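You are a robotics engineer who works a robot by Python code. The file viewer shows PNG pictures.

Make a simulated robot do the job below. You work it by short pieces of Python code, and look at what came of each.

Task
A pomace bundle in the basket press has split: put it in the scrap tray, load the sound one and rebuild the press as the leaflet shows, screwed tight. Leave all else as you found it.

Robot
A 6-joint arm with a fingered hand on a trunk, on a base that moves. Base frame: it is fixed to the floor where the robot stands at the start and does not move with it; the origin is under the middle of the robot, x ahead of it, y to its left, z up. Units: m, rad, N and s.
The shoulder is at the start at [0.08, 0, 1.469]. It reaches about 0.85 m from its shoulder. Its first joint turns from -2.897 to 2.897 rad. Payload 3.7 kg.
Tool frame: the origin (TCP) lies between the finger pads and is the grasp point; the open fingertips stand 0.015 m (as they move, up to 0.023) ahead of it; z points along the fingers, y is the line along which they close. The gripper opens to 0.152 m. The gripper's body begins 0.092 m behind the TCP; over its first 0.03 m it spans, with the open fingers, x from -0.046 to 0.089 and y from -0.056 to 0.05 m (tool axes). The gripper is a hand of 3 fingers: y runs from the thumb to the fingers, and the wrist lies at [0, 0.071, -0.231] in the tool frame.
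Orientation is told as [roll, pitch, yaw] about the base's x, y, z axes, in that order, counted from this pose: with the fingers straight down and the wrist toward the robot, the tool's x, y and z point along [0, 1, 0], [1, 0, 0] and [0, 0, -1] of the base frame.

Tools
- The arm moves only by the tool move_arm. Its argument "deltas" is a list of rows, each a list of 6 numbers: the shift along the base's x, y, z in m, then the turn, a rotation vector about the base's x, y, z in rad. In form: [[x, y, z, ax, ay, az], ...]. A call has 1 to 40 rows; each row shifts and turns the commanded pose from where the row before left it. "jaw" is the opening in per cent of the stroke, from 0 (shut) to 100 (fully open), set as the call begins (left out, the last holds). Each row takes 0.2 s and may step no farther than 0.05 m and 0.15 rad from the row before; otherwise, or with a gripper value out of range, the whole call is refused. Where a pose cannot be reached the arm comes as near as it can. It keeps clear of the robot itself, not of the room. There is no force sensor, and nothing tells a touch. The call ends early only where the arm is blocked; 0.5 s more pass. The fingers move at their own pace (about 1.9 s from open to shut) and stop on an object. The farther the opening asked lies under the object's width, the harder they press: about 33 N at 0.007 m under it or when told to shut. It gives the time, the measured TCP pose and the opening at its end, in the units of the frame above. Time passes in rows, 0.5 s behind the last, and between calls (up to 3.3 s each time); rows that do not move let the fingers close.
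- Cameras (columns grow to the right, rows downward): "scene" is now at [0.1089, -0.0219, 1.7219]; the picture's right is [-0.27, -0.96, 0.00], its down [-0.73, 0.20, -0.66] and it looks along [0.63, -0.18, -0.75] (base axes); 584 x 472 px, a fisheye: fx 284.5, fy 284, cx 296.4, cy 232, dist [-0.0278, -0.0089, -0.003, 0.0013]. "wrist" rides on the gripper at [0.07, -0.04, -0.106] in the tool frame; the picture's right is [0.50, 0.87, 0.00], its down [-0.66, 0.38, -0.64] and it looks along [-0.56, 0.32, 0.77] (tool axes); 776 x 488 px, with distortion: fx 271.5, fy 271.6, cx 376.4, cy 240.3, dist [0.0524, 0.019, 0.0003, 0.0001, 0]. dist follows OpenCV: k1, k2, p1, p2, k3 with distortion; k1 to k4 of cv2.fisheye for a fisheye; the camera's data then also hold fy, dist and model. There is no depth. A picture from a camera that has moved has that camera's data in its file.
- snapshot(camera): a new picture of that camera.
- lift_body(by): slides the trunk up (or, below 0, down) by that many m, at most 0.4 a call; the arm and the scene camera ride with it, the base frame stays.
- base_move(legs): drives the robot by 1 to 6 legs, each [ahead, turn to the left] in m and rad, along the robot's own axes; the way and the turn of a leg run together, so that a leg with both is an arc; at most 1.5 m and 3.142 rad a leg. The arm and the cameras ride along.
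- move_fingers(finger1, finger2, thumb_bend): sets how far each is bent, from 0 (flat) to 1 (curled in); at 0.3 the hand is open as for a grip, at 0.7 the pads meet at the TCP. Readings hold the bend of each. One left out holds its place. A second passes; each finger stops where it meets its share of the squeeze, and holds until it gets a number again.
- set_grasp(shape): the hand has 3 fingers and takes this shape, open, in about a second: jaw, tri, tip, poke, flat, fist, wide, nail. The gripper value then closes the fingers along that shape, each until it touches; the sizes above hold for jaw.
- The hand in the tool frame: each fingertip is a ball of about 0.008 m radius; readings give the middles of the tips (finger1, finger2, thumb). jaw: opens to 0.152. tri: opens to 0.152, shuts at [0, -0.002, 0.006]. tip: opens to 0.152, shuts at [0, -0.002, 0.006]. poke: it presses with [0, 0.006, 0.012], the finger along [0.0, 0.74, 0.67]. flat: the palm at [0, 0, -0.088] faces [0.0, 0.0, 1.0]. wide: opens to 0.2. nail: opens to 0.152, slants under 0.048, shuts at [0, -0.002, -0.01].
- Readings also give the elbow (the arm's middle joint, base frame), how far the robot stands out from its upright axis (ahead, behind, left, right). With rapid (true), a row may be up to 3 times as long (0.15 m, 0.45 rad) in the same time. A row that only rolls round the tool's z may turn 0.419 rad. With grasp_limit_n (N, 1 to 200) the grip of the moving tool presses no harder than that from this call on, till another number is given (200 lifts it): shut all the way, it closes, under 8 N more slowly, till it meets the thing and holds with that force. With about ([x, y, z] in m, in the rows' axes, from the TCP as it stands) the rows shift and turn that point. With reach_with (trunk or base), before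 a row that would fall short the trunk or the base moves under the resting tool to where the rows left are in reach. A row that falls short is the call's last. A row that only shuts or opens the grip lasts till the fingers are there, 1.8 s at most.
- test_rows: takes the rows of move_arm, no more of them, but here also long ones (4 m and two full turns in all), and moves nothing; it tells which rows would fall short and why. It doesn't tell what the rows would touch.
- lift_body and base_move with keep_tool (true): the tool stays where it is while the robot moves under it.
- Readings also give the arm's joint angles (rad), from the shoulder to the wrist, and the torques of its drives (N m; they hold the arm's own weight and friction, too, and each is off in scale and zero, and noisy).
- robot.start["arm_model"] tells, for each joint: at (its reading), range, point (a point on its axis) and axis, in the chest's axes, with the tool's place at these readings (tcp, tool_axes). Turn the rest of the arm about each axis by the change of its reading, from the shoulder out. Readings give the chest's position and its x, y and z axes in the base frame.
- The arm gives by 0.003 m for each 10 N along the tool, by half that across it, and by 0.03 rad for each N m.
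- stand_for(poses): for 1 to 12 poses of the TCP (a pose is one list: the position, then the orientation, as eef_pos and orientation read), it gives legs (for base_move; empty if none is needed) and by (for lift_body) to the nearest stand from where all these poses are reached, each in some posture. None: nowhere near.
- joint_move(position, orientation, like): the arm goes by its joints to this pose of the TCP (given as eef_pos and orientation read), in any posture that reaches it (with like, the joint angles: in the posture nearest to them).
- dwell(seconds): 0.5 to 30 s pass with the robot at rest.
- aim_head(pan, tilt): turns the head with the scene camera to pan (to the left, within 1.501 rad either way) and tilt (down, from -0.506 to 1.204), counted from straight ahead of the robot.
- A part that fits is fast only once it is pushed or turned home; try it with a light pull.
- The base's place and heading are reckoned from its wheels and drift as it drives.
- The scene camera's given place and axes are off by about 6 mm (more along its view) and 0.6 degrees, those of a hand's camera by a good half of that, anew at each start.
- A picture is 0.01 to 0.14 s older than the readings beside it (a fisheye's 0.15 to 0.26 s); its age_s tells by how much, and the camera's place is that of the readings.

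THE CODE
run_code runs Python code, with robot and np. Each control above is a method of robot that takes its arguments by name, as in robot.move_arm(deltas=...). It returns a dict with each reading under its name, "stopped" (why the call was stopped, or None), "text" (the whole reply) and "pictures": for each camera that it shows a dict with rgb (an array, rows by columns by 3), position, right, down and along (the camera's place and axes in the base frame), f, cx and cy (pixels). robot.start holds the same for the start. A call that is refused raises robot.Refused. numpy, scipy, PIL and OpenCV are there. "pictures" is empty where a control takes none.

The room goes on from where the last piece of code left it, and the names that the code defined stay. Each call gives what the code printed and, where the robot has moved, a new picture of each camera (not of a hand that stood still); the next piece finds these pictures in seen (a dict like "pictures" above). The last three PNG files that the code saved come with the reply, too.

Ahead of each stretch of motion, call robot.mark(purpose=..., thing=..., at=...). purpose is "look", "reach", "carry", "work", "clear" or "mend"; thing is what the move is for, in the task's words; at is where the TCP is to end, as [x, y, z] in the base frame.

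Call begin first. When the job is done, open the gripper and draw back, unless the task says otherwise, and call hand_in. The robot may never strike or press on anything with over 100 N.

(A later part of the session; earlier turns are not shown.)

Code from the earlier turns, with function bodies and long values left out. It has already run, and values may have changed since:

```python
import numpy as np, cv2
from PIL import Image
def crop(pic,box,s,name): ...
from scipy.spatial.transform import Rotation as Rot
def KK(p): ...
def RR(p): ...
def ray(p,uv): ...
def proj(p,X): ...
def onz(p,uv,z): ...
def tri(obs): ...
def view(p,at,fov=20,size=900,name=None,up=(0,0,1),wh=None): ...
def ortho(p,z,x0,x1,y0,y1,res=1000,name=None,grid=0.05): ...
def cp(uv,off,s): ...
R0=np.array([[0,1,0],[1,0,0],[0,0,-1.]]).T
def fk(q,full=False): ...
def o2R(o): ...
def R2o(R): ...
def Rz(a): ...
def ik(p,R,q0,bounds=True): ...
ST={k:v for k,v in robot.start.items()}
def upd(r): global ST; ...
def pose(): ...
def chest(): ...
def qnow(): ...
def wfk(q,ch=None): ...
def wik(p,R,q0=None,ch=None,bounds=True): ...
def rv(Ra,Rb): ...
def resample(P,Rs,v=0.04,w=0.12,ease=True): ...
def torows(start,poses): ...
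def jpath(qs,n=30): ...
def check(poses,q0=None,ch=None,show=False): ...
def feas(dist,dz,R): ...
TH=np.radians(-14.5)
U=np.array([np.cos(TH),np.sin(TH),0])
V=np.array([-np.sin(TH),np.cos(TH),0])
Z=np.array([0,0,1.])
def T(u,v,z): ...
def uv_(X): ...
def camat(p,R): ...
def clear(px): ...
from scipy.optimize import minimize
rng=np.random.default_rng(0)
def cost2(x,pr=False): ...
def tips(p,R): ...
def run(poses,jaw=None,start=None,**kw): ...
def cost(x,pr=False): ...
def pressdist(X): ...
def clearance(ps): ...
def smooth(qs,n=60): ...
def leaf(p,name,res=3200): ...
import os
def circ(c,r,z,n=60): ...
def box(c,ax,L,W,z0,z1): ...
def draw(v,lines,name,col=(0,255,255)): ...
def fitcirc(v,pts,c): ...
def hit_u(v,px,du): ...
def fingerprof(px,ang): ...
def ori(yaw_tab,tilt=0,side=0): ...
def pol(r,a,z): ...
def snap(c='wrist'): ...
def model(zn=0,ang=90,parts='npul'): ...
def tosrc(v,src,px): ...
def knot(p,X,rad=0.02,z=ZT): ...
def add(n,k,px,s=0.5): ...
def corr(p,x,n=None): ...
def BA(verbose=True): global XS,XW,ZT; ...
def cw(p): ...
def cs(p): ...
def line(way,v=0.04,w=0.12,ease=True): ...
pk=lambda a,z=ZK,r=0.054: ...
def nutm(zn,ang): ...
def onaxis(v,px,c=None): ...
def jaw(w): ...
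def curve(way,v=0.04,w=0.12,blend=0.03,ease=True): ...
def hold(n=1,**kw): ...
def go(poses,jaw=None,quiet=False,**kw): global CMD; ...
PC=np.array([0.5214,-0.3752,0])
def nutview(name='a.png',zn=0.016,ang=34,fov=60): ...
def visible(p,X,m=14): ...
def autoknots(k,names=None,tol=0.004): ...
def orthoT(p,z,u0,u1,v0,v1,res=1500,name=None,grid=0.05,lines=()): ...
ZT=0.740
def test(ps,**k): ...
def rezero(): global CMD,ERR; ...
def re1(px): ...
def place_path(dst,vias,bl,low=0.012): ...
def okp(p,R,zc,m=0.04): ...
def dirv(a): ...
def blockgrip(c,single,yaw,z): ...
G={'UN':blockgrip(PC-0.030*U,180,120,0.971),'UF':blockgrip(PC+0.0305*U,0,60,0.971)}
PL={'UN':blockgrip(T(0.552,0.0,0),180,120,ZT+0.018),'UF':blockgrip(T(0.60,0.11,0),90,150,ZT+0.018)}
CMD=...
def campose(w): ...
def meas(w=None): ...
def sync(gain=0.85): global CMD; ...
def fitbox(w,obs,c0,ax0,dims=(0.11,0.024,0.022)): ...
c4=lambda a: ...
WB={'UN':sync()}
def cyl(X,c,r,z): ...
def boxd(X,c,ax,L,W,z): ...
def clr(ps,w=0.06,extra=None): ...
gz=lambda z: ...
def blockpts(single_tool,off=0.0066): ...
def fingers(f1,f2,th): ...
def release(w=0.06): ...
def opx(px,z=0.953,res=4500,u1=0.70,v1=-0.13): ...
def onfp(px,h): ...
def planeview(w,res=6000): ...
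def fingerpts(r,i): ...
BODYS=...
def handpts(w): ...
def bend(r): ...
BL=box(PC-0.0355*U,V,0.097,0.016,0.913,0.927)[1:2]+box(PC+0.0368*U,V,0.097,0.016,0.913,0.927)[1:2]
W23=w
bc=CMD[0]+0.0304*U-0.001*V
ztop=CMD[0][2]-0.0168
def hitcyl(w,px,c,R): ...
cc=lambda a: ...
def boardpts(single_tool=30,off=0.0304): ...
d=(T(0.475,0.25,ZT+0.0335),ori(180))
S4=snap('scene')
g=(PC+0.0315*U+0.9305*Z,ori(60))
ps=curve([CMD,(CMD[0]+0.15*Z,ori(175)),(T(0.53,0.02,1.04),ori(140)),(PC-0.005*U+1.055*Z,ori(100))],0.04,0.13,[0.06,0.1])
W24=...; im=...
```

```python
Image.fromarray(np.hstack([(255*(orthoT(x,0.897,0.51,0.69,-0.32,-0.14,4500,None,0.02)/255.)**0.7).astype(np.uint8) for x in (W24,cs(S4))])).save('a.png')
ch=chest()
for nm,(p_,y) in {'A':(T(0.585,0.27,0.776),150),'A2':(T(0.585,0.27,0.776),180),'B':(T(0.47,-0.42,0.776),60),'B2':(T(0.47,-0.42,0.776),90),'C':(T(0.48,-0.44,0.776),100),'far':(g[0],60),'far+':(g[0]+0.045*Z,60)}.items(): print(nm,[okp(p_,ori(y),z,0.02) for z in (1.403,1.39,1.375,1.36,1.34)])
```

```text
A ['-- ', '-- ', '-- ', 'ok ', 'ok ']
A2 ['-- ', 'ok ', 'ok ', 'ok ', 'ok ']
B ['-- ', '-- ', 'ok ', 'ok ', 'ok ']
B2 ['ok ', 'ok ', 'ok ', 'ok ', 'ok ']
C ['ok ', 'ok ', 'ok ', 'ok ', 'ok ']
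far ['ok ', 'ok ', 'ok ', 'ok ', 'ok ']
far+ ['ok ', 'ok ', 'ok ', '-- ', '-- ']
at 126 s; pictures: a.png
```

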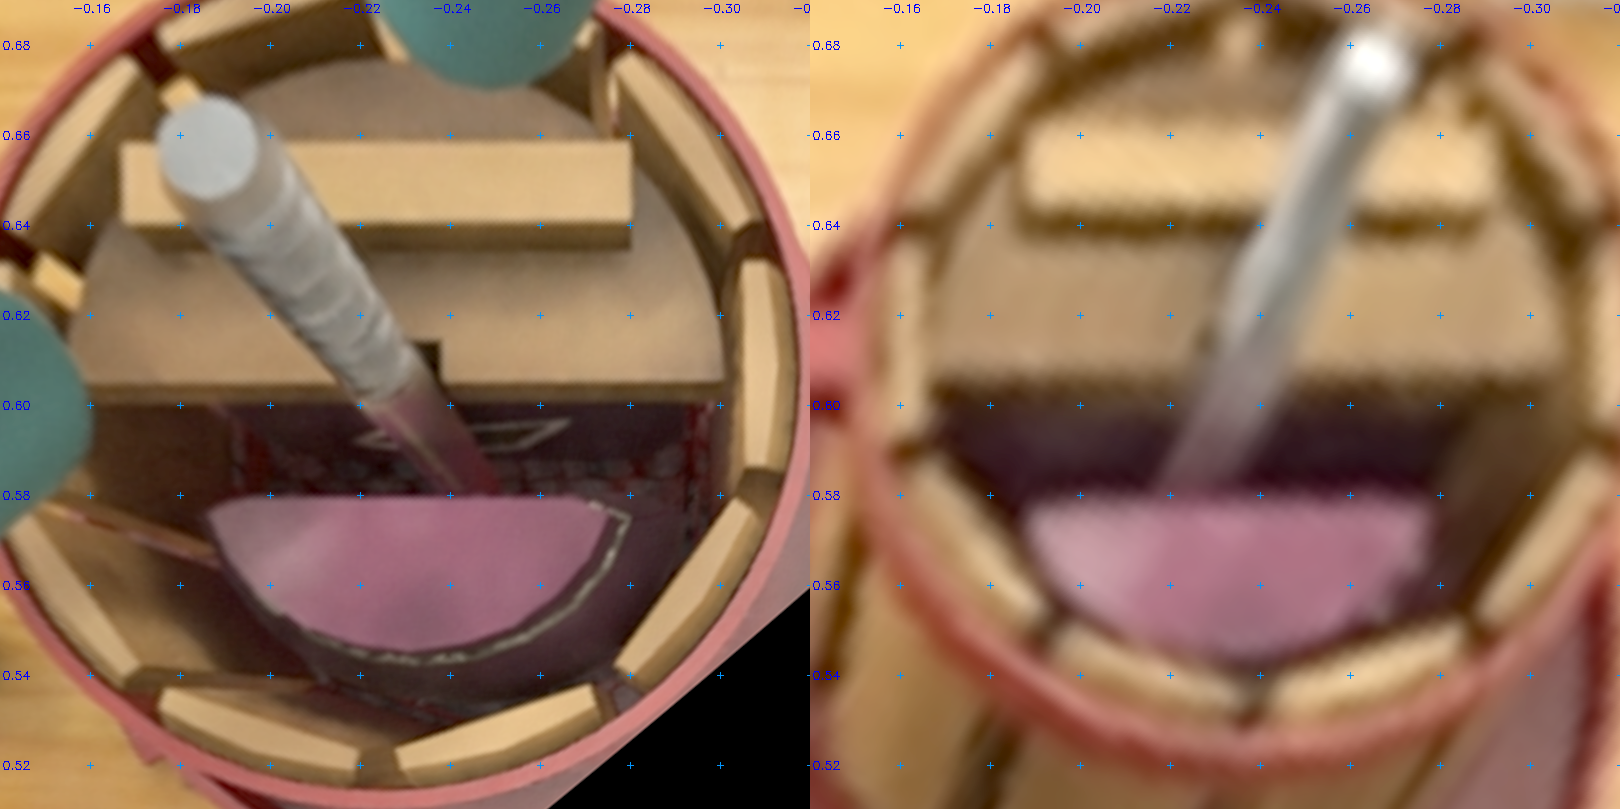

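```python
ps=curve([CMD,(gz(1.04),ori(88)),(gz(1.005),ori(69)),(gz(0.968),ori(60))],0.025,0.12,[0.015,0.01]);clr(ps,0.05)
if test(ps):
    r=go(ps);w=sync();W25=w
    r=go(line([CMD,g],0.016));w=sync();print(uv_(CMD[0]-PC))
    r=fingers(0.647,0.66,0.647);w=sync();W26=w;print(uv_(CMD[0]-PC))
    _=orthoT(w,0.927,0.50,0.70,-0.33,-0.13,4500,'a.png',0,BL)
    im=view(W25,PC+0.85*Z,50,900,up=U)['rgb'];Image.fromarray((255*(im/255.)**0.55).astype(np.uint8)).save('b.png')
```

```text
spindle [25 12  7  9 12 15 17]
   stack [99 99 88 76 61 38 25]
  basket [99 99 88 76 61 38 25]
  bundle [99 99 99 99 99 99 99]
7 rows; every row is in reach | q end [-0.07  0.74  0.    1.05 -0.72 -1.9  -1.52] ikerr 0.0000 margin 0.093
t 128.4 uv [ 0.6285 -0.2316  0.9672] err mm [-1.4  1.5 -0.8] mrad [-4.  5. -6.] w 0.0495 q [-0.079, 0.738, 0.0, 1.051, -0.723, -1.904, -1.515] chest 1.403 tq [0.14, 16.08, 0.47, 3.13, -0.68, -0.07, 0.01]
t 129.5 uv [ 0.6298 -0.2323  0.9329] err mm [-0.3  0.5  2.4] mrad [ 1. -4.  2.] w 0.0495 q [-0.075, 0.733, 0.0, 0.929, -0.689, -1.801, -1.435] chest 1.404 tq [-0.07, 15.42, 0.46, 3.12, -0.58, 0.08, 0.06]
[0.0308 0.0003 0.9318]
t 130.7 tips r [0.02   0.0264 0.0201] z [0.0061 0.0078 0.0065] bend [0.64, 0.6, 0.64] w 0.0192
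[0.0308 0.0004 0.9317]
at 131 s; pictures: scene, wrist, a.png, b.png
```

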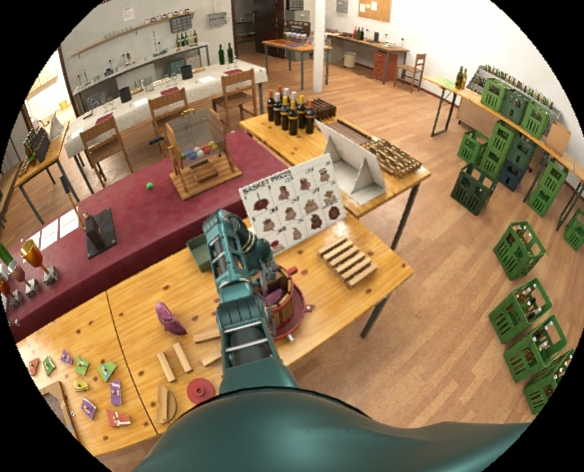

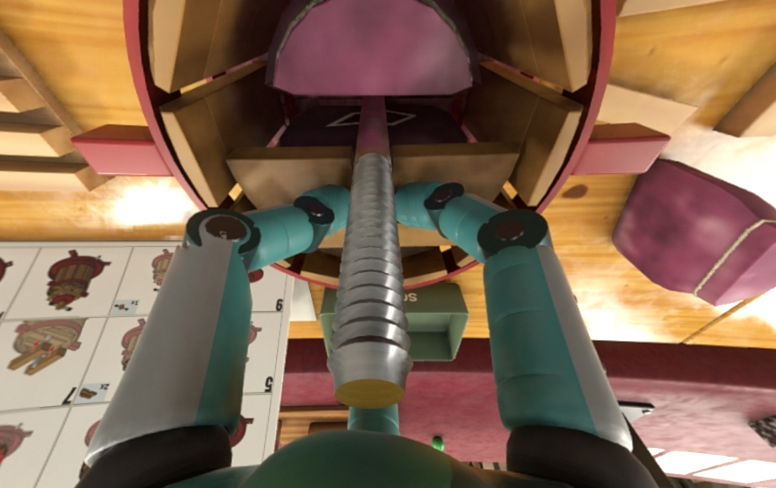

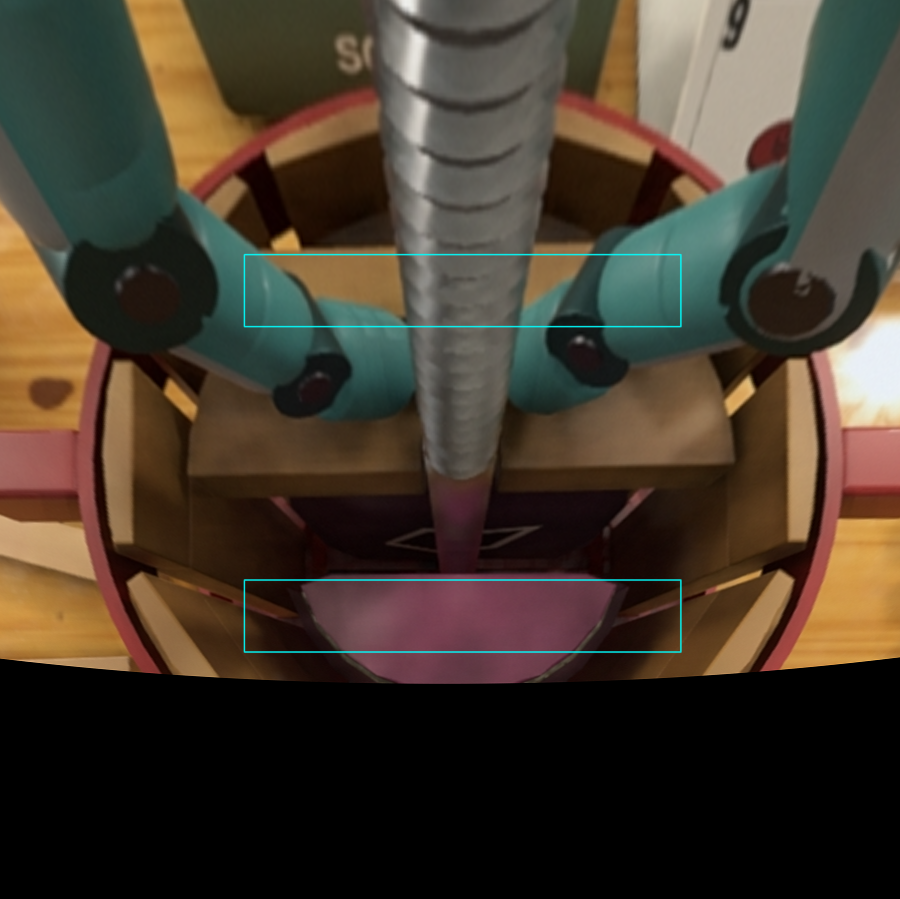

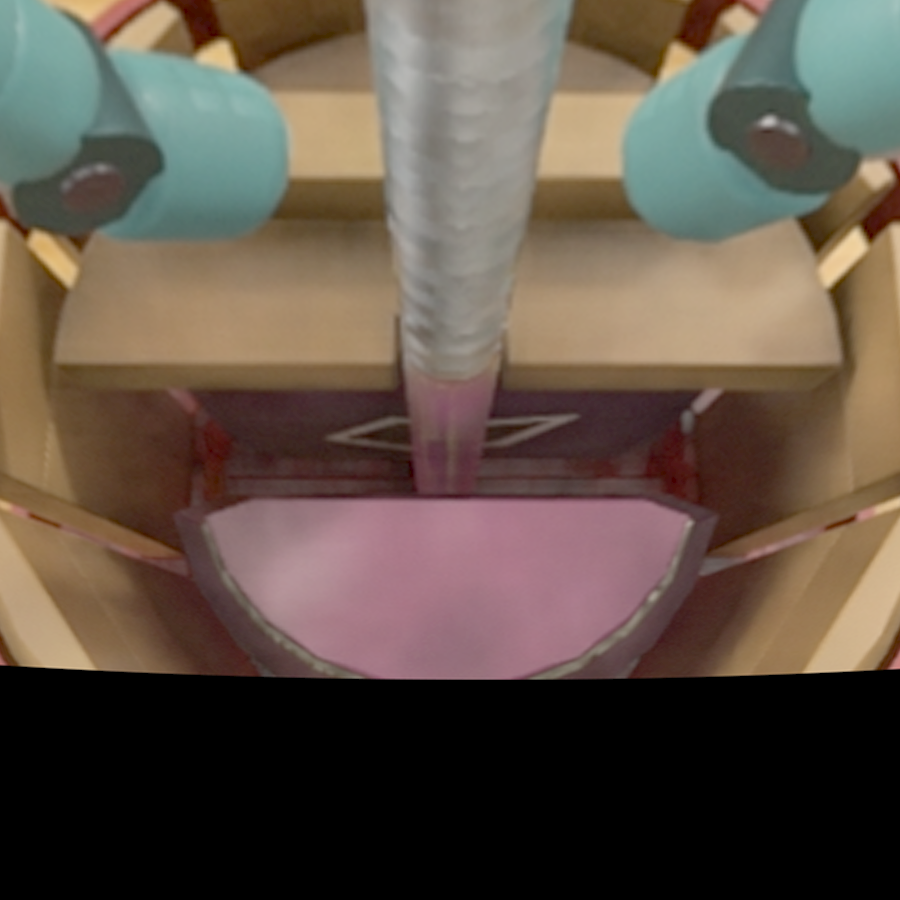

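```python
r=fingers(0.662,0.655,0.662);w=sync();W26=w
_=orthoT(w,0.927,0.50,0.70,-0.33,-0.13,4500,'a.png',0,BL)
```

```text
t 131.6 tips r [0.0156 0.0197 0.0158] z [0.0061 0.0068 0.006 ] bend [0.66, 0.63, 0.65] w 0.0117
at 132 s; pictures: scene, wrist, a.png
```

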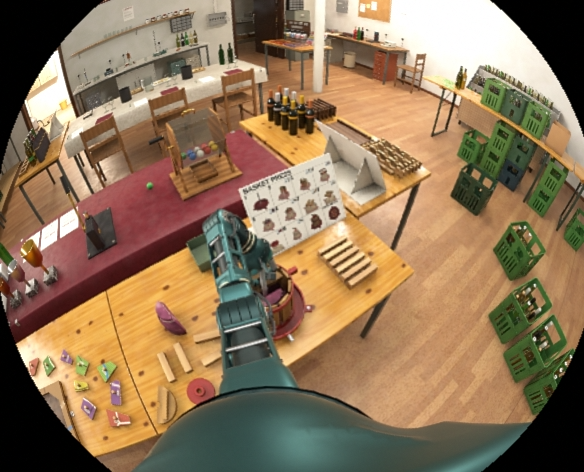

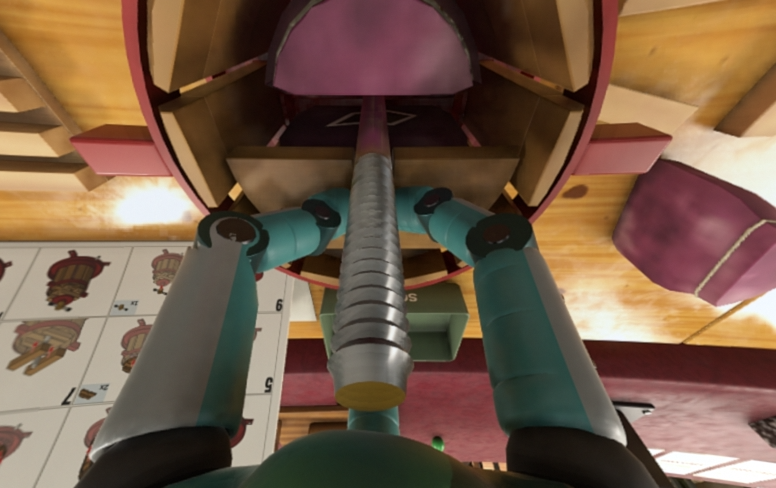

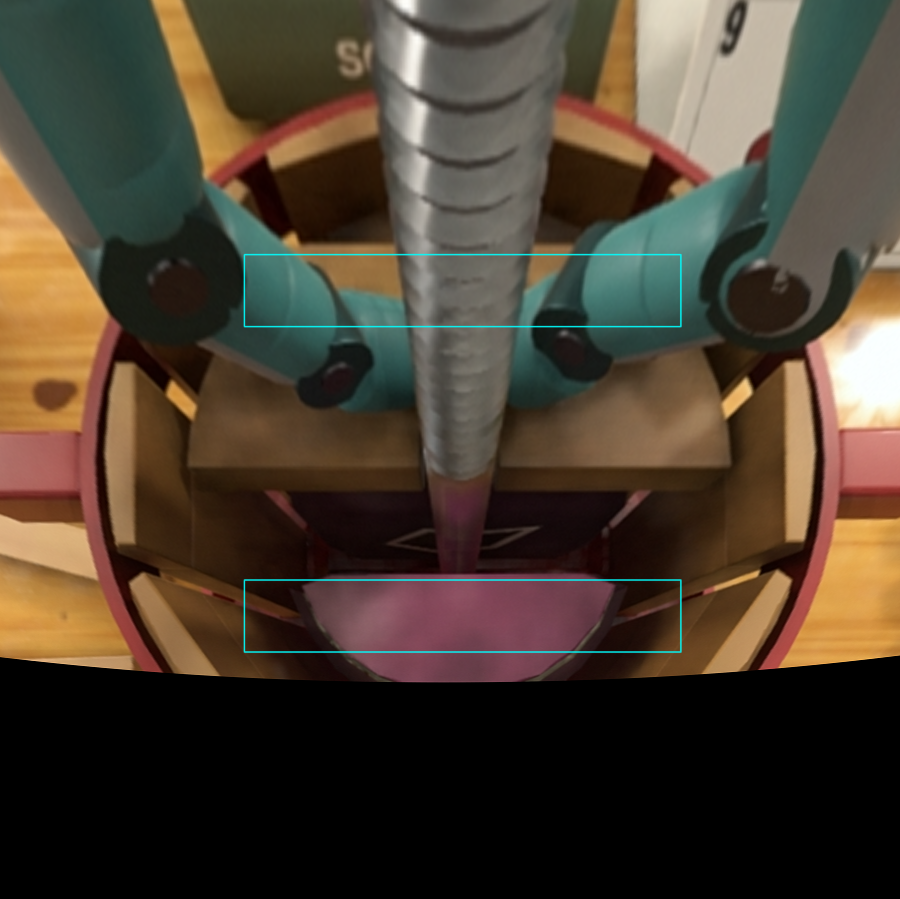

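```python
d=(T(0.485,-0.425,ZT+0.0375),ori(100));PL['BF']=d
robot.mark(purpose='carry',thing='far half board to the table',at=list(map(float,d[0])))
p0=CMD[0];R_=ori(60)
ps=[(p0+dz*Z,R_) for dz in (0.005,0.015,0.028,0.04)]+[(p0+0.05*Z+0.008*U,R_),(p0+0.06*Z+0.02*U,ori(63))]
if test(ps):
    r=go(ps);w=sync();W27=w;print(ST['fingertips'])
    Image.fromarray(np.hstack([cv2.resize(x['rgb'][30:380,190:550],None,fx=2.5,fy=2.5,interpolation=cv2.INTER_CUBIC) for x in (W26,W27)])).save('a.png')
ps=curve([CMD,(PC+0.052*U-0.01*V+1.07*Z,ori(85)),(T(0.56,-0.40,1.06),ori(95)),(d[0]+0.15*Z,d[1]),(d[0]+0.012*Z,d[1])],0.035,0.11,[0.015,0.05,0.04])+[(d[0]+0.004*Z,d[1]),d]
bp=boardpts(150);bp[:,2]=0.028
clr(ps,0.022,bp);test(ps)
```

```text
6 rows; every row is in reach | q end [-0.09  0.81  0.    1.   -0.72 -1.89 -1.57] ikerr 0.0000 margin 0.092
t 133.2 uv [ 0.6499 -0.232   0.9919] err mm [0.1 0.4 1.2] mrad [-2.  1. -0.] w 0.0119 q [-0.089, 0.812, 0.0, 0.998, -0.724, -1.888, -1.566] chest 1.403 tq [-0.36, 16.59, 0.5, 3.63, -0.97, 0.1, -0.02]
[[0.0132, 0.0071, 0.0046], [-0.0172, 0.0096, 0.0068], [0.0, -0.0158, 0.006]]
 spindle [17 14 11 18 17 23 50 81 99 99 99 99 99 99 99 99 99 99 99 99]
   stack [41 63 85 99 99 99 99 99 99 99 93 97 99 99 97 97 97 86 81 78]
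  basket [41 63 85 99 99 99 99 99 94 80 68 69 79 73 69 57 55 48 45 43]
  bundle [99 99 99 99 99 99 99 99 99 99 99 99 99 99 99 99 99 99 99 99]
20 rows; every row is in reach | q end [ 0.47  0.58  0.    0.62 -0.6  -0.68 -2.18] ikerr 0.0000 margin 0.118
at 133 s; pictures: scene, wrist, a.png
```

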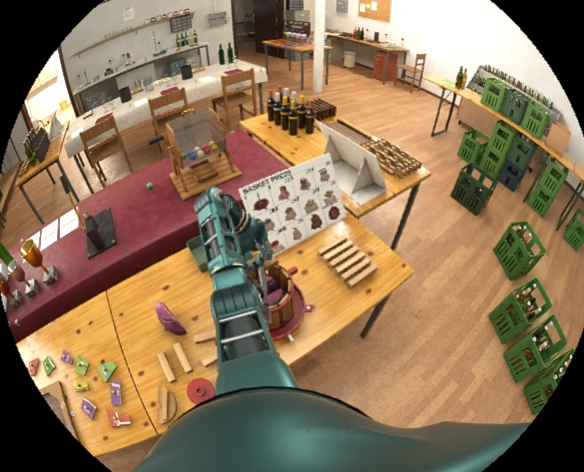

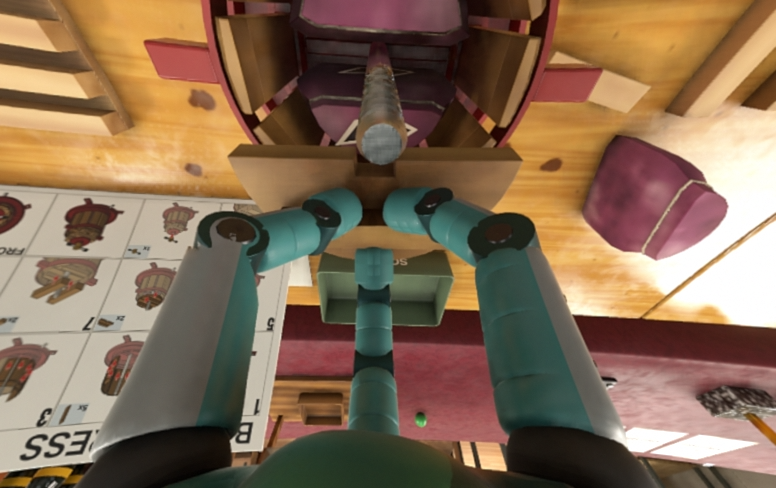

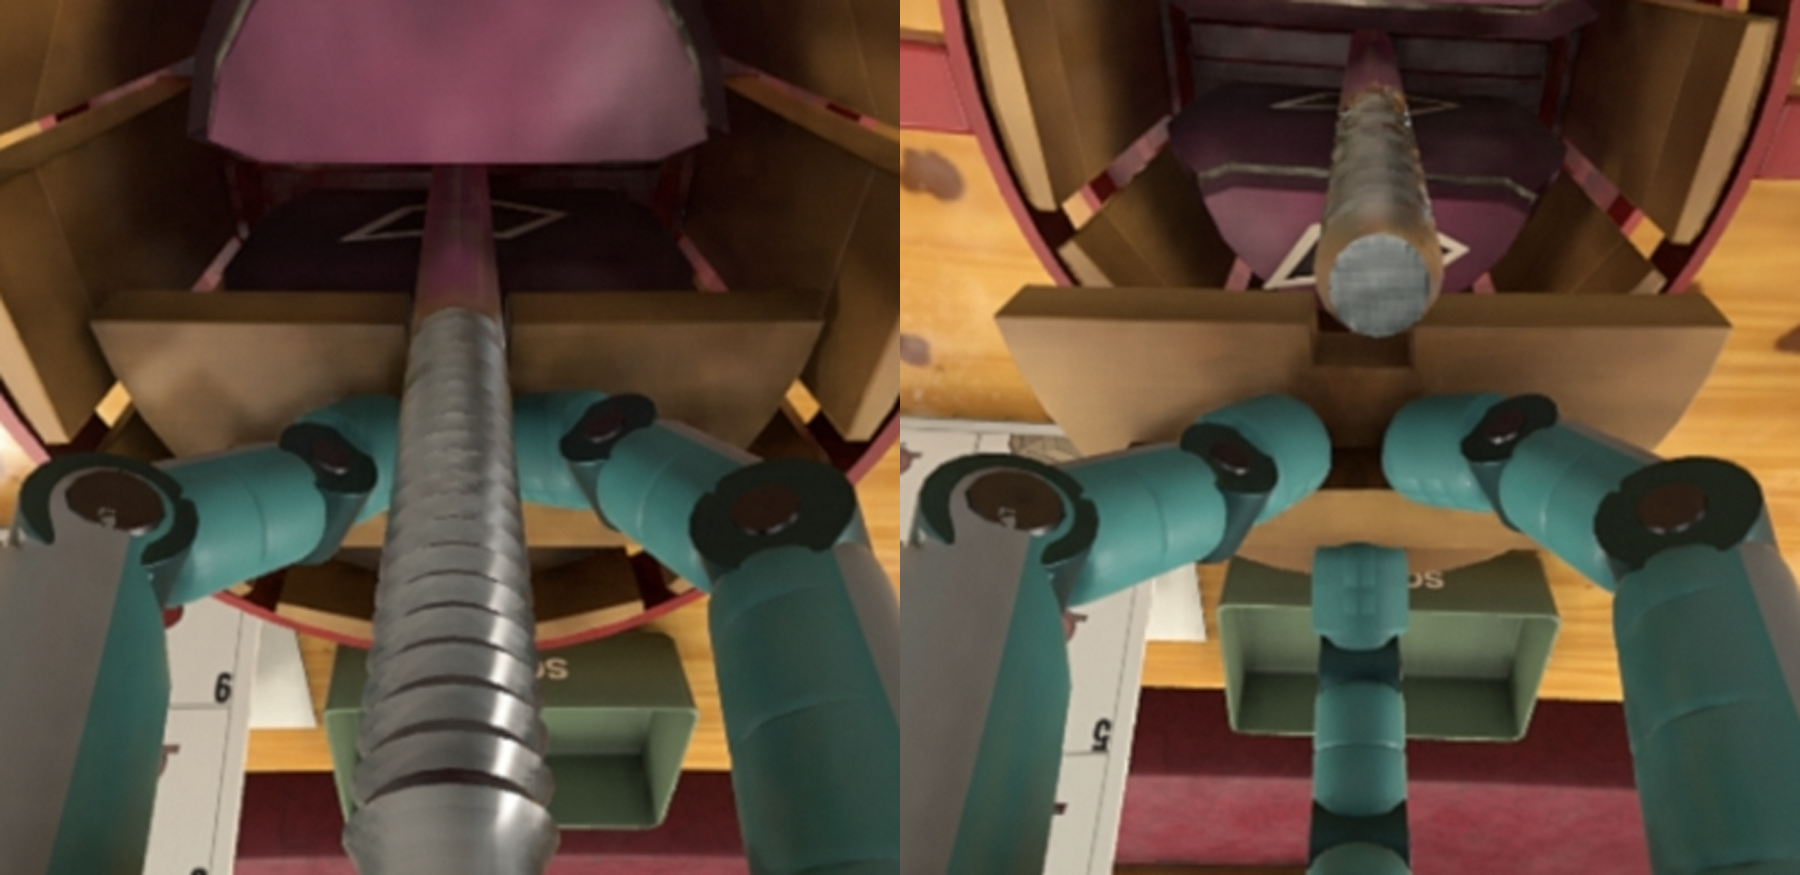

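```python
r=go(ps);WB['BF0']=sync()
robot.mark(purpose='clear',thing='far half board',at=list(map(float,CMD[0]+0.1*Z)))
release(0.05);WB['BF']=sync();print(WB['BF0']['position']-WB['BF']['position'])
S5=snap('scene')
Image.fromarray(np.hstack([(255*(orthoT(x,0.897,0.51,0.69,-0.32,-0.14,4500,None,0.02)/255.)**0.7).astype(np.uint8) for x in (W27,cs(S5))])).save('a.png')
```

```text
t 137.6 uv [ 0.4848 -0.4263  0.7762] err mm [-0.5 -1.2 -1.3] mrad [-2. -8. -0.] w 0.0115 q [0.466, 0.574, 0.0, 0.618, -0.599, -0.668, -2.18] chest 1.404 tq [-0.48, 14.46, 0.48, 3.38, -0.49, 0.48, 0.05]
t 138.9 open 0.0514 [0.0339 0.0334 0.0322] 1
[-0.0002 -0.0001 -0.0002]
at 139 s; pictures: scene, wrist, a.png
```

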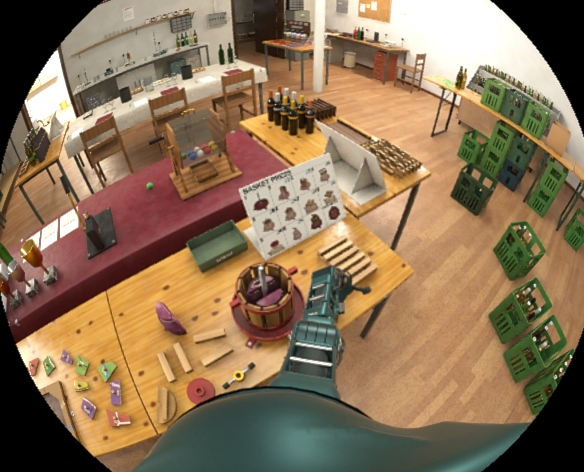

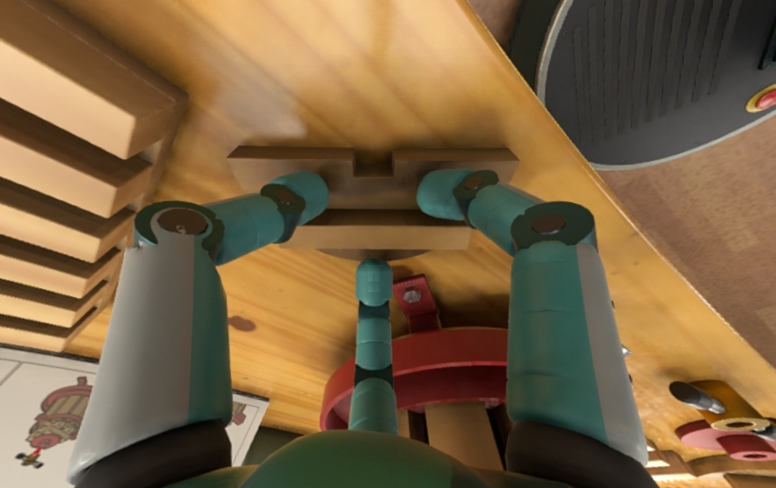

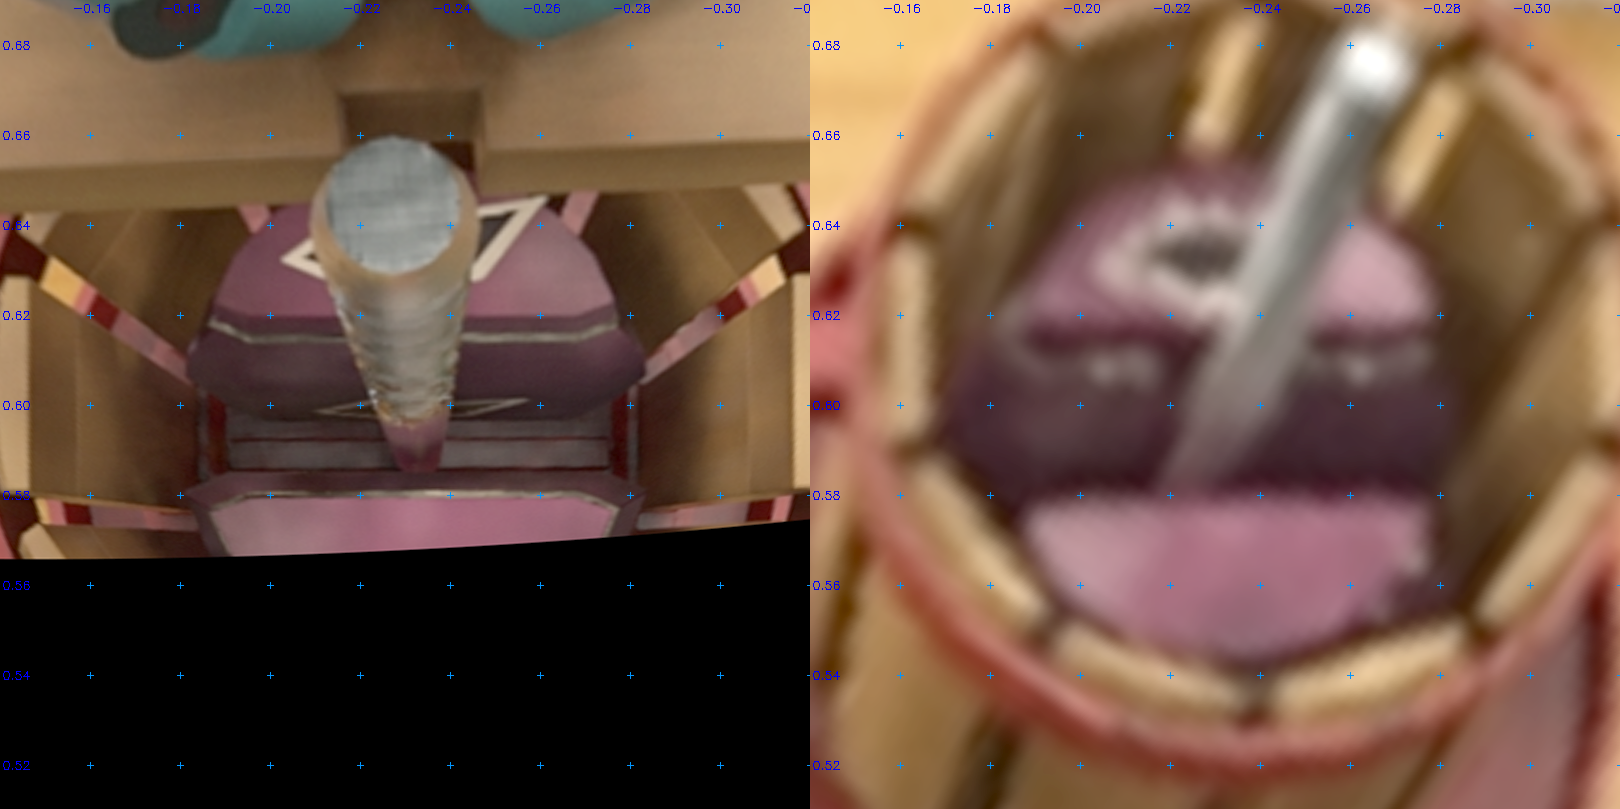

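```python
# press frame: a along U, b along V, origin on the spindle axis
ZB=0.897
def sdb(X):
    a,b,z=X[...,0],X[...,1],X[...,2];h=np.clip((ZB-z)/0.048,0,1)
    f=(0.020-0.0065*h-a)*0.99;f2=(0.020-0.0065*h-a+0.42*(np.abs(b)-0.037-0.012*h))*0.92
    c=(np.hypot(a-0.0054*(1-h),b)-(0.0486+0.0144*h))*0.97
    f=np.maximum(f,f2);s=np.where((f>0)&(c>0),np.hypot(f,c)*0.85+0.15*np.maximum(f,c),np.maximum(f,c));t=z-ZB
    return np.where((s>0)&(t>0),np.hypot(s,t),np.maximum(s,t))
SN=np.array([[np.cos(x),np.sin(x)] for x in np.radians(18+36*np.arange(10))])
def sdenv(X):
    a,b,z=X[...,0],X[...,1],X[...,2];r=np.hypot(a,b)
    ins=0.071-(X[...,:2]@SN.T).max(-1);lat=np.maximum(ins,r-0.088);t=z-0.927
    rim=np.where((lat>0)&(t>0),np.hypot(lat,t),np.maximum(lat,t))
    s=r-0.0075;t=z-1.0175;sp=np.where((s>0)&(t>0),np.hypot(s,t),np.maximum(s,t))
    lug=np.sqrt(np.maximum(np.abs(a)-0.008,0)**2+np.maximum(np.abs(np.abs(b)-0.104)-0.018,0)**2+np.maximum(z-0.927,0)**2)
    return np.minimum(rim,lug),sp,sdb(X*[-1,1,1])
RGRID=np.arange(0.008,0.1,0.001)
FP=np.array([[fingerpts(r,i) for r in RGRID] for i in range(3)])   # 3,nr,19,4
RT=Rz(TH).T
def Rof(x): return Rot.from_rotvec([x[4],x[5],0]).as_matrix()@Rz(x[3])@R0
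from scipy.optimize import linprog
def grasp(x,use=(0,1,2),op=0.004):
    p=x[:3];R=Rof(x);rs=[];cs_=[];ns=[];miss=0
    for i in range(3):
        if i not in use: rs.append(0.084);continue
        X=p+FP[i,:,:7,:3]@R.T;D=sdb(X)-FP[i,:,:7,3];d=D.min(1)
        k=np.nonzero(d<0)[0]
        if len(k)==0 or k[-1]==len(RGRID)-1: miss+=abs(d.min())+0.002;rs.append(0.04);continue
        k=k[-1];t=d[k+1]/(d[k+1]-d[k]);rs.append(RGRID[k+1]-0.001*t)
        j=D[k].argmin();c=X[k,j]*t+X[k+1,j]*(1-t);n=np.array([sdb(c+1e-4*e)-sdb(c-1e-4*e) for e in np.eye(3)]);n/=np.linalg.norm(n)
        cs_.append(c-n*0.0085);ns.append(n)
    H=np.vstack([handpts(np.array(rs)+op)]);X=p+H[:,:3]@R.T
    rim,sp,ot=[(d-H[:,3]).min() for d in sdenv(X)]
    for dz in (0.02,0.04,0.06,0.08,0.1): sp=min(sp,(sdenv(X+[0,0,dz])[1]-H[:,3]).min())
    return dict(rs=np.array(rs),c=np.array(cs_),n=np.array(ns),miss=miss,rim=rim,sp=sp,ot=ot,R=R,p=p)
def needmu(gr):
    "friction needed for a pure squeeze"
    c,n=gr['c'],gr['n']
    if len(c)==2:
        d=c[1]-c[0];d/=np.linalg.norm(d);return max(np.arccos(np.clip(-n[0]@d,-1,1)),np.arccos(np.clip(n[1]@d,-1,1)))
    w=WTS;P=w@c;D=c[None]-P[:,None];D/=np.linalg.norm(D,axis=2)[...,None]
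    return np.arccos(np.clip((D*n).sum(2),-1,1)).max(1).min()
WTS=np.array([[i,j,30-i-j] for i in range(1,29) for j in range(1,30-i)])/30.
def gcost(x,use=(0,1,2)):
    gr=grasp(x,use)
    if gr['miss']: return 100+2000*gr['miss']
    ang=np.degrees(needmu(gr));cl=min(gr['rim'],gr['sp']-0.001,gr['ot'])
    bz=max((gr['p']+gr['R']@fingerpts(gr['rs'][i],i)[0,:3])[2] for i in use)
    return -1000*min(cl,0.005)+0.25*max(ang-25,0)+0.03*ang+1500*max(bz-(ZB-0.004),0)+0.02*np.degrees(np.hypot(x[4],x[5]))
def gshow(x,use=(0,1,2)):
    gr=grasp(x,use)
    print('cost %.1f p'%gcost(x,use),x[:3].round(4),'yaw %.0f tilt(a,b)'%np.degrees(x[3]),np.degrees(x[4:]).round(0),'r',gr['rs'].round(3),'clear rim %.1f sp %.1f ot %.1f'%(gr['rim']*1e3,gr['sp']*1e3,gr['ot']*1e3),'ang %.0f'%np.degrees(needmu(gr)) if not gr['miss'] else 'miss','\n    contacts',gr['c'].round(3).tolist())
import time
t0=time.time();res=[]
while time.time()-t0<80:
    x0=np.array([rng.uniform(0.025,0.06),rng.uniform(-0.035,0.035),rng.uniform(0.89,0.905),rng.uniform(np.radians(60),np.radians(180)),rng.normal(0,0.25),rng.normal(0.1,0.25)])
    if gcost(x0)>60: continue
    sc=np.array([.004,.004,.003,.12,.08,.08]);s=minimize(lambda y:gcost(x0+y*sc),np.zeros(6),method='Nelder-Mead',options=dict(maxfev=450,initial_simplex=np.vstack([np.zeros(6),np.eye(6)])))
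    res.append((s.fun,x0+s.x*sc))
res.sort(key=lambda a:a[0]);print(len(res));RES3=res
for f,x in res[:10]: gshow(x)
```

```text
38
cost 15.3 p [0.0362 0.0166 0.8641] yaw 158 tilt(a,b) [14. 12.] r [0.037 0.043 0.041] clear rim -14.3 sp -8.5 ot 6.0 ang 21 
    contacts [[0.015, -0.004, 0.857], [0.026, 0.052, 0.867], [0.063, 0.004, 0.846]]
cost 15.3 p [ 0.0384 -0.013   0.8786] yaw 128 tilt(a,b) [10.  4.] r [0.03  0.049 0.032] clear rim -14.4 sp -1.5 ot 1.7 ang 24 
    contacts [[0.017, -0.016, 0.872], [0.05, 0.029, 0.877], [0.051, -0.032, 0.864]]
cost 15.4 p [0.0525 0.0009 0.8964] yaw 58 tilt(a,b) [0. 6.] r [0.061 0.013 0.064] clear rim -14.6 sp -9.6 ot 32.7 ang 23 
    contacts [[0.023, 0.047, 0.89], [0.056, 0.0, 0.886], [0.023, -0.047, 0.891]]
cost 15.4 p [0.0353 0.0137 0.8834] yaw 109 tilt(a,b) [-19.   0.] r [0.027 0.034 0.052] clear rim -14.3 sp -7.7 ot -0.3 ang 24 
    contacts [[0.017, 0.016, 0.874], [0.051, 0.031, 0.867], [0.045, -0.03, 0.891]]
cost 15.5 p [ 0.0388 -0.0085  0.8849] yaw 124 tilt(a,b) [7. 3.] r [0.03  0.043 0.033] clear rim -14.7 sp -7.9 ot 3.5 ang 22 
    contacts [[0.017, -0.01, 0.878], [0.05, 0.027, 0.88], [0.05, -0.03, 0.872]]
cost 15.5 p [ 0.0374 -0.0081  0.8869] yaw 126 tilt(a,b) [11.  0.] r [0.028 0.044 0.034] clear rim -14.7 sp -9.5 ot 2.2 ang 20 
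    contacts [[0.017, -0.01, 0.878], [0.048, 0.028, 0.886], [0.05, -0.029, 0.873]]
cost 15.6 p [0.0434 0.0118 0.8877] yaw 118 tilt(a,b) [-12.   1.] r [0.034 0.027 0.037] clear rim -14.7 sp -3.2 ot 4.3 ang 21 
    contacts [[0.018, 0.012, 0.88], [0.05, 0.029, 0.874], [0.053, -0.018, 0.886]]
cost 15.6 p [0.0295 0.0313 0.8956] yaw 85 tilt(a,b) [0. 4.] r [0.021 0.022 0.088] clear rim -14.9 sp -8.3 ot 17.8 ang 17 
    contacts [[0.019, 0.04, 0.888], [0.043, 0.035, 0.885], [0.023, -0.048, 0.887]]
cost 15.6 p [0.0386 0.0106 0.8912] yaw 114 tilt(a,b) [-8.  5.] r [0.028 0.031 0.044] clear rim -14.6 sp -1.9 ot 9.2 ang 25 
    contacts [[0.018, 0.013, 0.885], [0.049, 0.03, 0.877], [0.049, -0.026, 0.886]]
cost 15.6 p [0.033  0.011  0.8933] yaw 108 tilt(a,b) [-9.  5.] r [0.023 0.034 0.052] clear rim -14.6 sp -5.8 ot 9.0 ang 25 
    contacts [[0.019, 0.015, 0.886], [0.048, 0.03, 0.879], [0.043, -0.033, 0.891]]
at 139 s; pictures: none, as the robot has not moved
```

```python
print(os.cpu_count())
def sdrim(X,solid=True):
    a,b,z=X[...,0],X[...,1],X[...,2];r=np.hypot(a,b)
    ins=0.071-(X[...,:2]@SN.T).max(-1);lat=ins if solid else np.maximum(ins,r-0.088);t=z-0.927
    return np.where((lat>0)&(t>0),np.hypot(lat,t),np.maximum(lat,t))
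def sdsp(X,top=1.0175):
    s=np.hypot(X[...,0],X[...,1])-0.0075;t=X[...,2]-top
    return np.where((s>0)&(t>0),np.hypot(s,t),np.maximum(s,t))
E3=np.vstack([np.eye(3),-np.eye(3)])*1e-4
def fpt(i,r):
    k=np.clip((r-0.008)/0.001,0,len(RGRID)-1.001);j=int(k);return FP[i,j]*(1-(k-j))+FP[i,j+1]*(k-j)
def grasp(x,use=(0,1,2),op=0.003):
    p=x[:3];R=Rof(x);rs=[];cs_=[];ns=[];miss=0;bz=0
    XA=p+FP[:,:,:6,:3]@R.T;DA=sdb(XA)-FP[:,:,:6,3]
    for i in range(3):
        if i not in use: rs.append(0.09);continue
        X=XA[i];D=DA[i];d=D.min(1);k=np.nonzero(d<0)[0]
        if len(k)==0 or k[-1]==len(RGRID)-1: miss+=abs(d.min())+0.002;rs.append(0.04);continue
        k=k[-1];t=d[k+1]/(d[k+1]-d[k]);rs.append(RGRID[k+1]-0.001*t)
        j=D[k].argmin();c=X[k,j]*t+X[k+1,j]*(1-t);g_=sdb(c+E3);n=g_[:3]-g_[3:];n/=np.linalg.norm(n)
        cs_.append(c-n*0.0085);ns.append(n);bz=max(bz,X[k,0,2])
    if miss: return dict(miss=miss)
    H=np.vstack([fpt(i,rs[i]+op) for i in range(3)]+[BODYS]);X=p+H[:,:3]@R.T
    sol=np.zeros(len(H),bool)
    for i in use: sol[19*i:19*i+19]=True
    rim=(np.where(sol,sdrim(X),sdrim(X,False))-H[:,3]).min()
    sp=(sdsp(X)-H[:,3]).min();ot=(sdb(X*[-1,1,1])-H[:,3]).min()
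    return dict(rs=np.array(rs),c=np.array(cs_),n=np.array(ns),miss=miss,rim=rim,sp=sp,ot=ot,R=R,p=p,bz=bz)
def gcost(x,use=(0,1,2)):
    gr=grasp(x,use)
    if gr['miss']: return 100+2000*gr['miss']
    ang=np.degrees(needmu(gr));cl=np.array([gr['rim'],gr['sp']-0.001,gr['ot']])
    return -1000*min(cl.min(),0.004)+300*np.maximum(-cl,0).sum()+0.3*max(ang-30,0)+0.04*ang+1500*max(gr['bz']-(ZB-0.003),0)+0.02*np.degrees(np.hypot(x[4],x[5]))
from scipy.optimize import differential_evolution as DE
def search(use,seed,yaw=(60,180),maxiter=60,bb=(-0.05,0.05)):
    s=DE(gcost,[(0.015,0.08),bb,(0.88,0.93),np.radians(yaw),(-0.9,0.9),(-0.6,0.9)],args=(use,),seed=seed,maxiter=maxiter,popsize=12,tol=1e-4,polish=False,mutation=(0.4,0.9),recombination=0.9)
    return s.x
t0=time.time()
for seed in range(3):
    x=search((0,1,2),seed,bb=(0,0.06),maxiter=100);gshow(x);print(time.time()-t0)
for seed in range(2):
    x=search((0,2),seed,yaw=(-180,180),maxiter=100,bb=(0,0.06));gshow(x,(0,2));print(time.time()-t0)
```

```text
2
cost 21.4 p [0.0398 0.0367 0.8996] yaw 77 tilt(a,b) [ -3. -11.] r [0.03  0.008 0.093] clear rim -13.4 sp -8.1 ot 30.7 ang 25 
    contacts [[0.022, 0.049, 0.885], [0.042, 0.033, 0.892], [0.023, -0.047, 0.891]]
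6.1159374713897705
cost 19.2 p [0.0314 0.0448 0.9007] yaw 164 tilt(a,b) [ 2. -2.] r [0.029 0.008 0.016] clear rim -11.8 sp -7.9 ot 13.9 ang 29 
    contacts [[0.019, 0.025, 0.891], [0.026, 0.045, 0.892], [0.041, 0.035, 0.892]]
10.24726676940918
cost 16.6 p [0.015  0.     0.8873] yaw 60 tilt(a,b) [-28. -16.] r [0.022 0.048 0.013] clear rim -7.7 sp -0.0 ot -0.9 ang 42 
    contacts [[0.016, 0.012, 0.869], [0.055, -0.0, 0.893], [0.018, -0.014, 0.884]]
18.628885746002197
cost 4.4 p [0.0598 0.0137 0.8952] yaw 107 tilt(a,b) [-32. -13.] r [0.057 0.09  0.008] clear rim 1.3 sp 2.3 ot 1.4 ang 41 
    contacts [[0.016, 0.017, 0.87], [0.055, 0.003, 0.892]]
22.660696029663086
cost 3.4 p [0.0276 0.0521 0.9004] yaw 105 tilt(a,b) [-0.  2.] r [0.008 0.09  0.092] clear rim 0.0 sp 1.0 ot 26.1 ang 36 
    contacts [[0.023, 0.047, 0.891], [0.044, -0.031, 0.897]]
27.5033278465271
at 139 s; pictures: none, as the robot has not moved
```

```python
for ta in (0.056,0.058):
  for tl in (0,3,6):
    x=np.array([ta,0,0.899,np.pi,0,np.radians(tl)]);gshow(x,(0,1))
def leafd(X):
    q=uv_(X);n=(q[:,0]-0.775)*-0.857+(q[:,2]-0.755)*0.515;s=(q[:,0]-0.775)*0.515+(q[:,2]-0.755)*0.857
    return np.sqrt(np.maximum(n,0)**2+np.maximum(np.abs(q[:,1]+0.55)-0.21,0)**2+np.maximum(q[:,2]-1.015,0)**2)
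qsN=np.array([0,0.5,0,1.5,0.3,-1.4,2.7])
for z in (0.90,0.96,1.0,1.06,1.09):
    print(z,check([(PC+0.057*U+z*Z,ori(180))],qsN))
p1=(CMD[0]+0.17*Z,CMD[1]);q1,_=wik(*p1)
hov=(PC+0.06*U+1.06*Z,ori(180));q2,_=wik(*hov,qsN)
qm=0.5*(q1+q2);qm[1]=0.62;qm[3]=1.72;qm[5]=-1.55;qm[0]=0.25
Pj,Rj=jpath(smooth([q1,qm,q2],80),2)
P=[CMD[0]+dz*Z for dz in np.linspace(0,0.16,6)]+Pj;Rs=[CMD[1]]*6+Rj
ps=resample(P,Rs,0.045,0.145);print(len(ps));clr(ps,0.12)
H=handpts(0.12);print('leaflet',[int(1e3*(leafd(p+H[:,:3]@R.T)-H[:,3]).min()) for p,R in ps])
print(np.array([uv_(p) for p,R in ps])[::3].round(2).tolist())
test(ps)
```

```text
cost 4.0 p [0.056 0.    0.899] yaw 180 tilt(a,b) [0. 0.] r [0.064 0.064 0.09 ] clear rim -0.0 sp -1.5 ot 39.3 ang 18 
    contacts [[0.023, -0.047, 0.89], [0.023, 0.047, 0.89]]
cost 1.6 p [0.056 0.    0.899] yaw 180 tilt(a,b) [0. 3.] r [0.063 0.063 0.09 ] clear rim -0.7 sp 4.2 ot 39.5 ang 18 
    contacts [[0.023, -0.047, 0.891], [0.023, 0.047, 0.891]]
cost 4.5 p [0.056 0.    0.899] yaw 180 tilt(a,b) [0. 6.] r [0.063 0.063 0.09 ] clear rim -1.3 sp 10.0 ot 39.8 ang 18 
    contacts [[0.023, -0.046, 0.893], [0.023, 0.046, 0.893]]
cost 2.6 p [0.058 0.    0.899] yaw 180 tilt(a,b) [0. 0.] r [0.063 0.063 0.09 ] clear rim -1.1 sp 0.5 ot 41.3 ang 26 
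    contacts [[0.023, -0.047, 0.89], [0.023, 0.047, 0.89]]
cost 3.3 p [0.058 0.    0.899] yaw 180 tilt(a,b) [0. 3.] r [0.063 0.063 0.09 ] clear rim -1.7 sp 6.2 ot 41.5 ang 25 
    contacts [[0.023, -0.047, 0.891], [0.023, 0.047, 0.891]]
cost 6.1 p [0.058 0.    0.899] yaw 180 tilt(a,b) [0. 6.] r [0.062 0.062 0.09 ] clear rim -2.4 sp 12.0 ot 41.7 ang 24 
    contacts [[0.024, -0.046, 0.893], [0.024, 0.046, 0.893]]
0.9 (array([ 0.1005,  0.5244,  0.    ,  1.1981,  0.3181, -1.0959,  2.6399]), np.float64(2.2576836562284526e-08), np.float64(0.36207633178401855))
0.96 (array([ 0.1005,  0.5491,  0.    ,  1.3833,  0.2932, -1.2963,  2.7077]), np.float64(1.063813368836892e-12), np.float64(0.2942974222413621))
1.0 (array([ 0.1005,  0.5852,  0.    ,  1.475 ,  0.2853, -1.4188,  2.7449]), np.float64(1.6414383956673548e-11), np.float64(0.2570203094320753))
1.06 (array([ 0.1004,  0.6636,  0.    ,  1.5737,  0.2819, -1.5888,  2.7945]), np.float64(1.4034357795840784e-09), np.float64(0.20744155807650166))
1.09 (array([ 0.1004,  0.7122,  0.    ,  1.607 ,  0.2833, -1.6674,  2.8174]), np.float64(7.254645695888212e-09), np.float64(0.18458288262622302))
42
 spindle [99 99 99 99 99 99 99 99 99 99 96 95 99 99 99 99 99 99 99 99 99 99 99 99 99 99 99 99 99 99 99 99 99 99 99 87 62 41 30 33 49 59]
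   stack [80 80 80 82 80 84 96 84 76 79 91 99 99 99 99 99 99 99 99 99 99 99 99 99 99 99 99 99 99 99 99 99 99 99 99 99 99 99 99 99 99 99]
  basket [22 40 49 52 44 48 67 69 61 66 83 99 99 99 99 99 99 99 99 99 99 99 99 99 99 99 99 99 99 99 99 99 99 99 99 99 99 99 99 99 99 99]
  bundle [99 99 99 99 99 99 99 99 99 99 99 99 99 99 99 99 99 99 99 99 99 99 99 99 99 99 99 99 99 99 99 99 99 99 99 99 99 99 99 99 99 99]
leaflet [214, 237, 260, 283, 280, 267, 257, 249, 246, 247, 253, 261, 255, 253, 256, 263, 269, 272, 275, 277, 280, 281, 282, 282, 282, 280, 277, 273, 268, 263, 257, 251, 244, 237, 230, 225, 220, 217, 215, 214, 216, 217]
[[0.49, -0.43, 0.8], [0.49, -0.43, 0.93], [0.55, -0.41, 0.98], [0.61, -0.4, 1.03], [0.66, -0.4, 1.09], [0.69, -0.4, 1.14], [0.7, -0.41, 1.18], [0.7, -0.42, 1.21], [0.7, -0.42, 1.21], [0.68, -0.42, 1.2], [0.67, -0.4, 1.17], [0.66, -0.37, 1.13], [0.66, -0.32, 1.1], [0.66, -0.26, 1.07]]
42 rows; every row is in reach | q end [ 0.1   0.67  0.    1.56  0.28 -1.58  2.79] ikerr 0.0000 margin 0.207
at 139 s; pictures: scene, wrist
```

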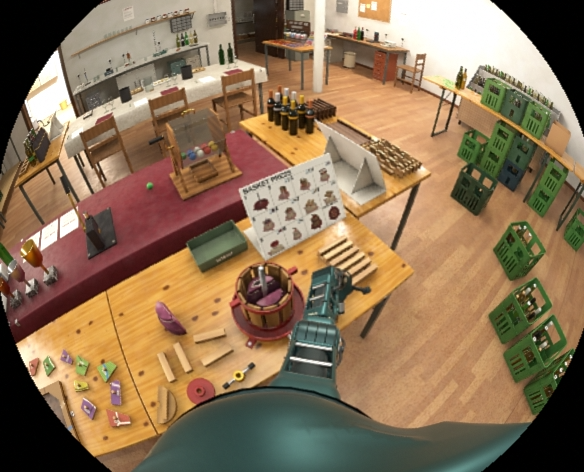

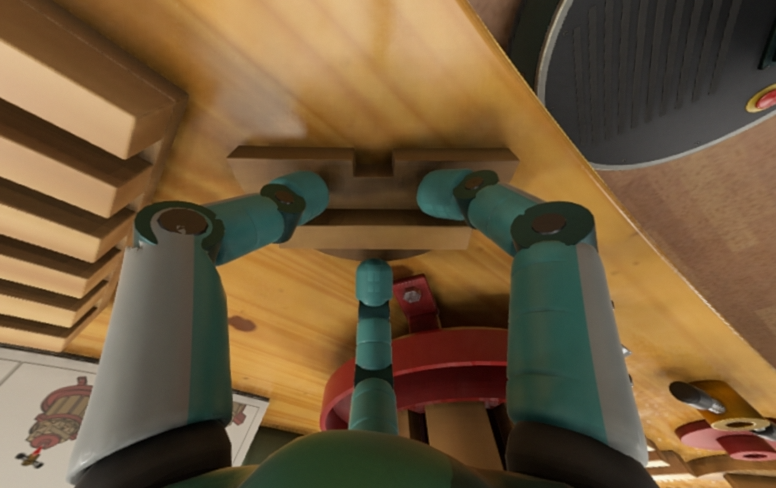

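```python
robot.mark(purpose='reach',thing='split pomace bundle',at=list(map(float,PC+0.056*U+0.899*Z)))
r=go(ps[:2]);r=go(ps[2:],jaw=jaw(0.118));w=sync();W28=w;print(ST['fingertips'],ST['bend'])
def btop(dz=0,c=None,ang=0,z=None):
    c=PC if c is None else c;e=dirv(ang);n=np.cross(Z,e)
    pts=[(0.020,-0.037),(0.020,0.037)]+[(0.0054+0.0486*np.cos(t),0.0486*np.sin(t)) for t in np.linspace(1.183,-1.183,13)]+[(0.020,-0.037)]
    return np.array([np.r_[c[:2],0]+a*e+b*n+((ZB if z is None else z)+dz)*Z for a,b in pts])
a=orthoT(w,0.897,0.51,0.69,-0.32,-0.14,5000,None,0,[btop(),btop(ang=180)])
Image.fromarray(np.hstack([(255*(a/255.)**0.7).astype(np.uint8),cv2.resize(planeview(w),(643,900))])).save('a.png')
```

```text
t 140.0 uv [ 0.4858 -0.4241  0.8439] err mm [1.  1.4 0.5] mrad [ 4.  4. -1.] w 0.0514 q [0.463, 0.464, 0.0, 1.091, -0.435, -0.993, -2.421] chest 1.403 tq [-0.21, 13.75, 0.62, 3.5, -0.5, 0.41, 0.01]
t 148.5 uv [ 0.6591 -0.2326  1.0612] err mm [ 0.5 -0.   1.2] mrad [-1.  2.  4.] w 0.1146 q [0.093, 0.672, 0.0, 1.559, 0.278, -1.585, 2.796] chest 1.403 tq [-0.21, 15.63, 0.43, 3.57, 0.34, 0.48, -0.04]
[[0.057, 0.0331, 0.0061], [-0.0574, 0.0327, 0.0056], [-0.0002, -0.0677, 0.0061]] [0.39, 0.39, 0.4]
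Traceback (most recent call last):
  File "code81", line 9, in <module>
    Image.fromarray(np.hstack([(255*(a/255.)**0.7).astype(np.uint8),cv2.resize(planeview(w),(643,900))])).save('a.png')
                    ~~~~~~~~~^^^^^^^^^^^^^^^^^^^^^^^^^^^^^^^^^^^^^^^^^^^^^^^^^^^^^^^^^^^^^^^^^^^^^^^^^^^
ValueError: all the input array dimensions except for the concatenation axis must match exactly, but along dimension 0, the array at index 0 has size 899 and the array at index 1 has size 900
at 149 s; pictures: scene, wrist
```

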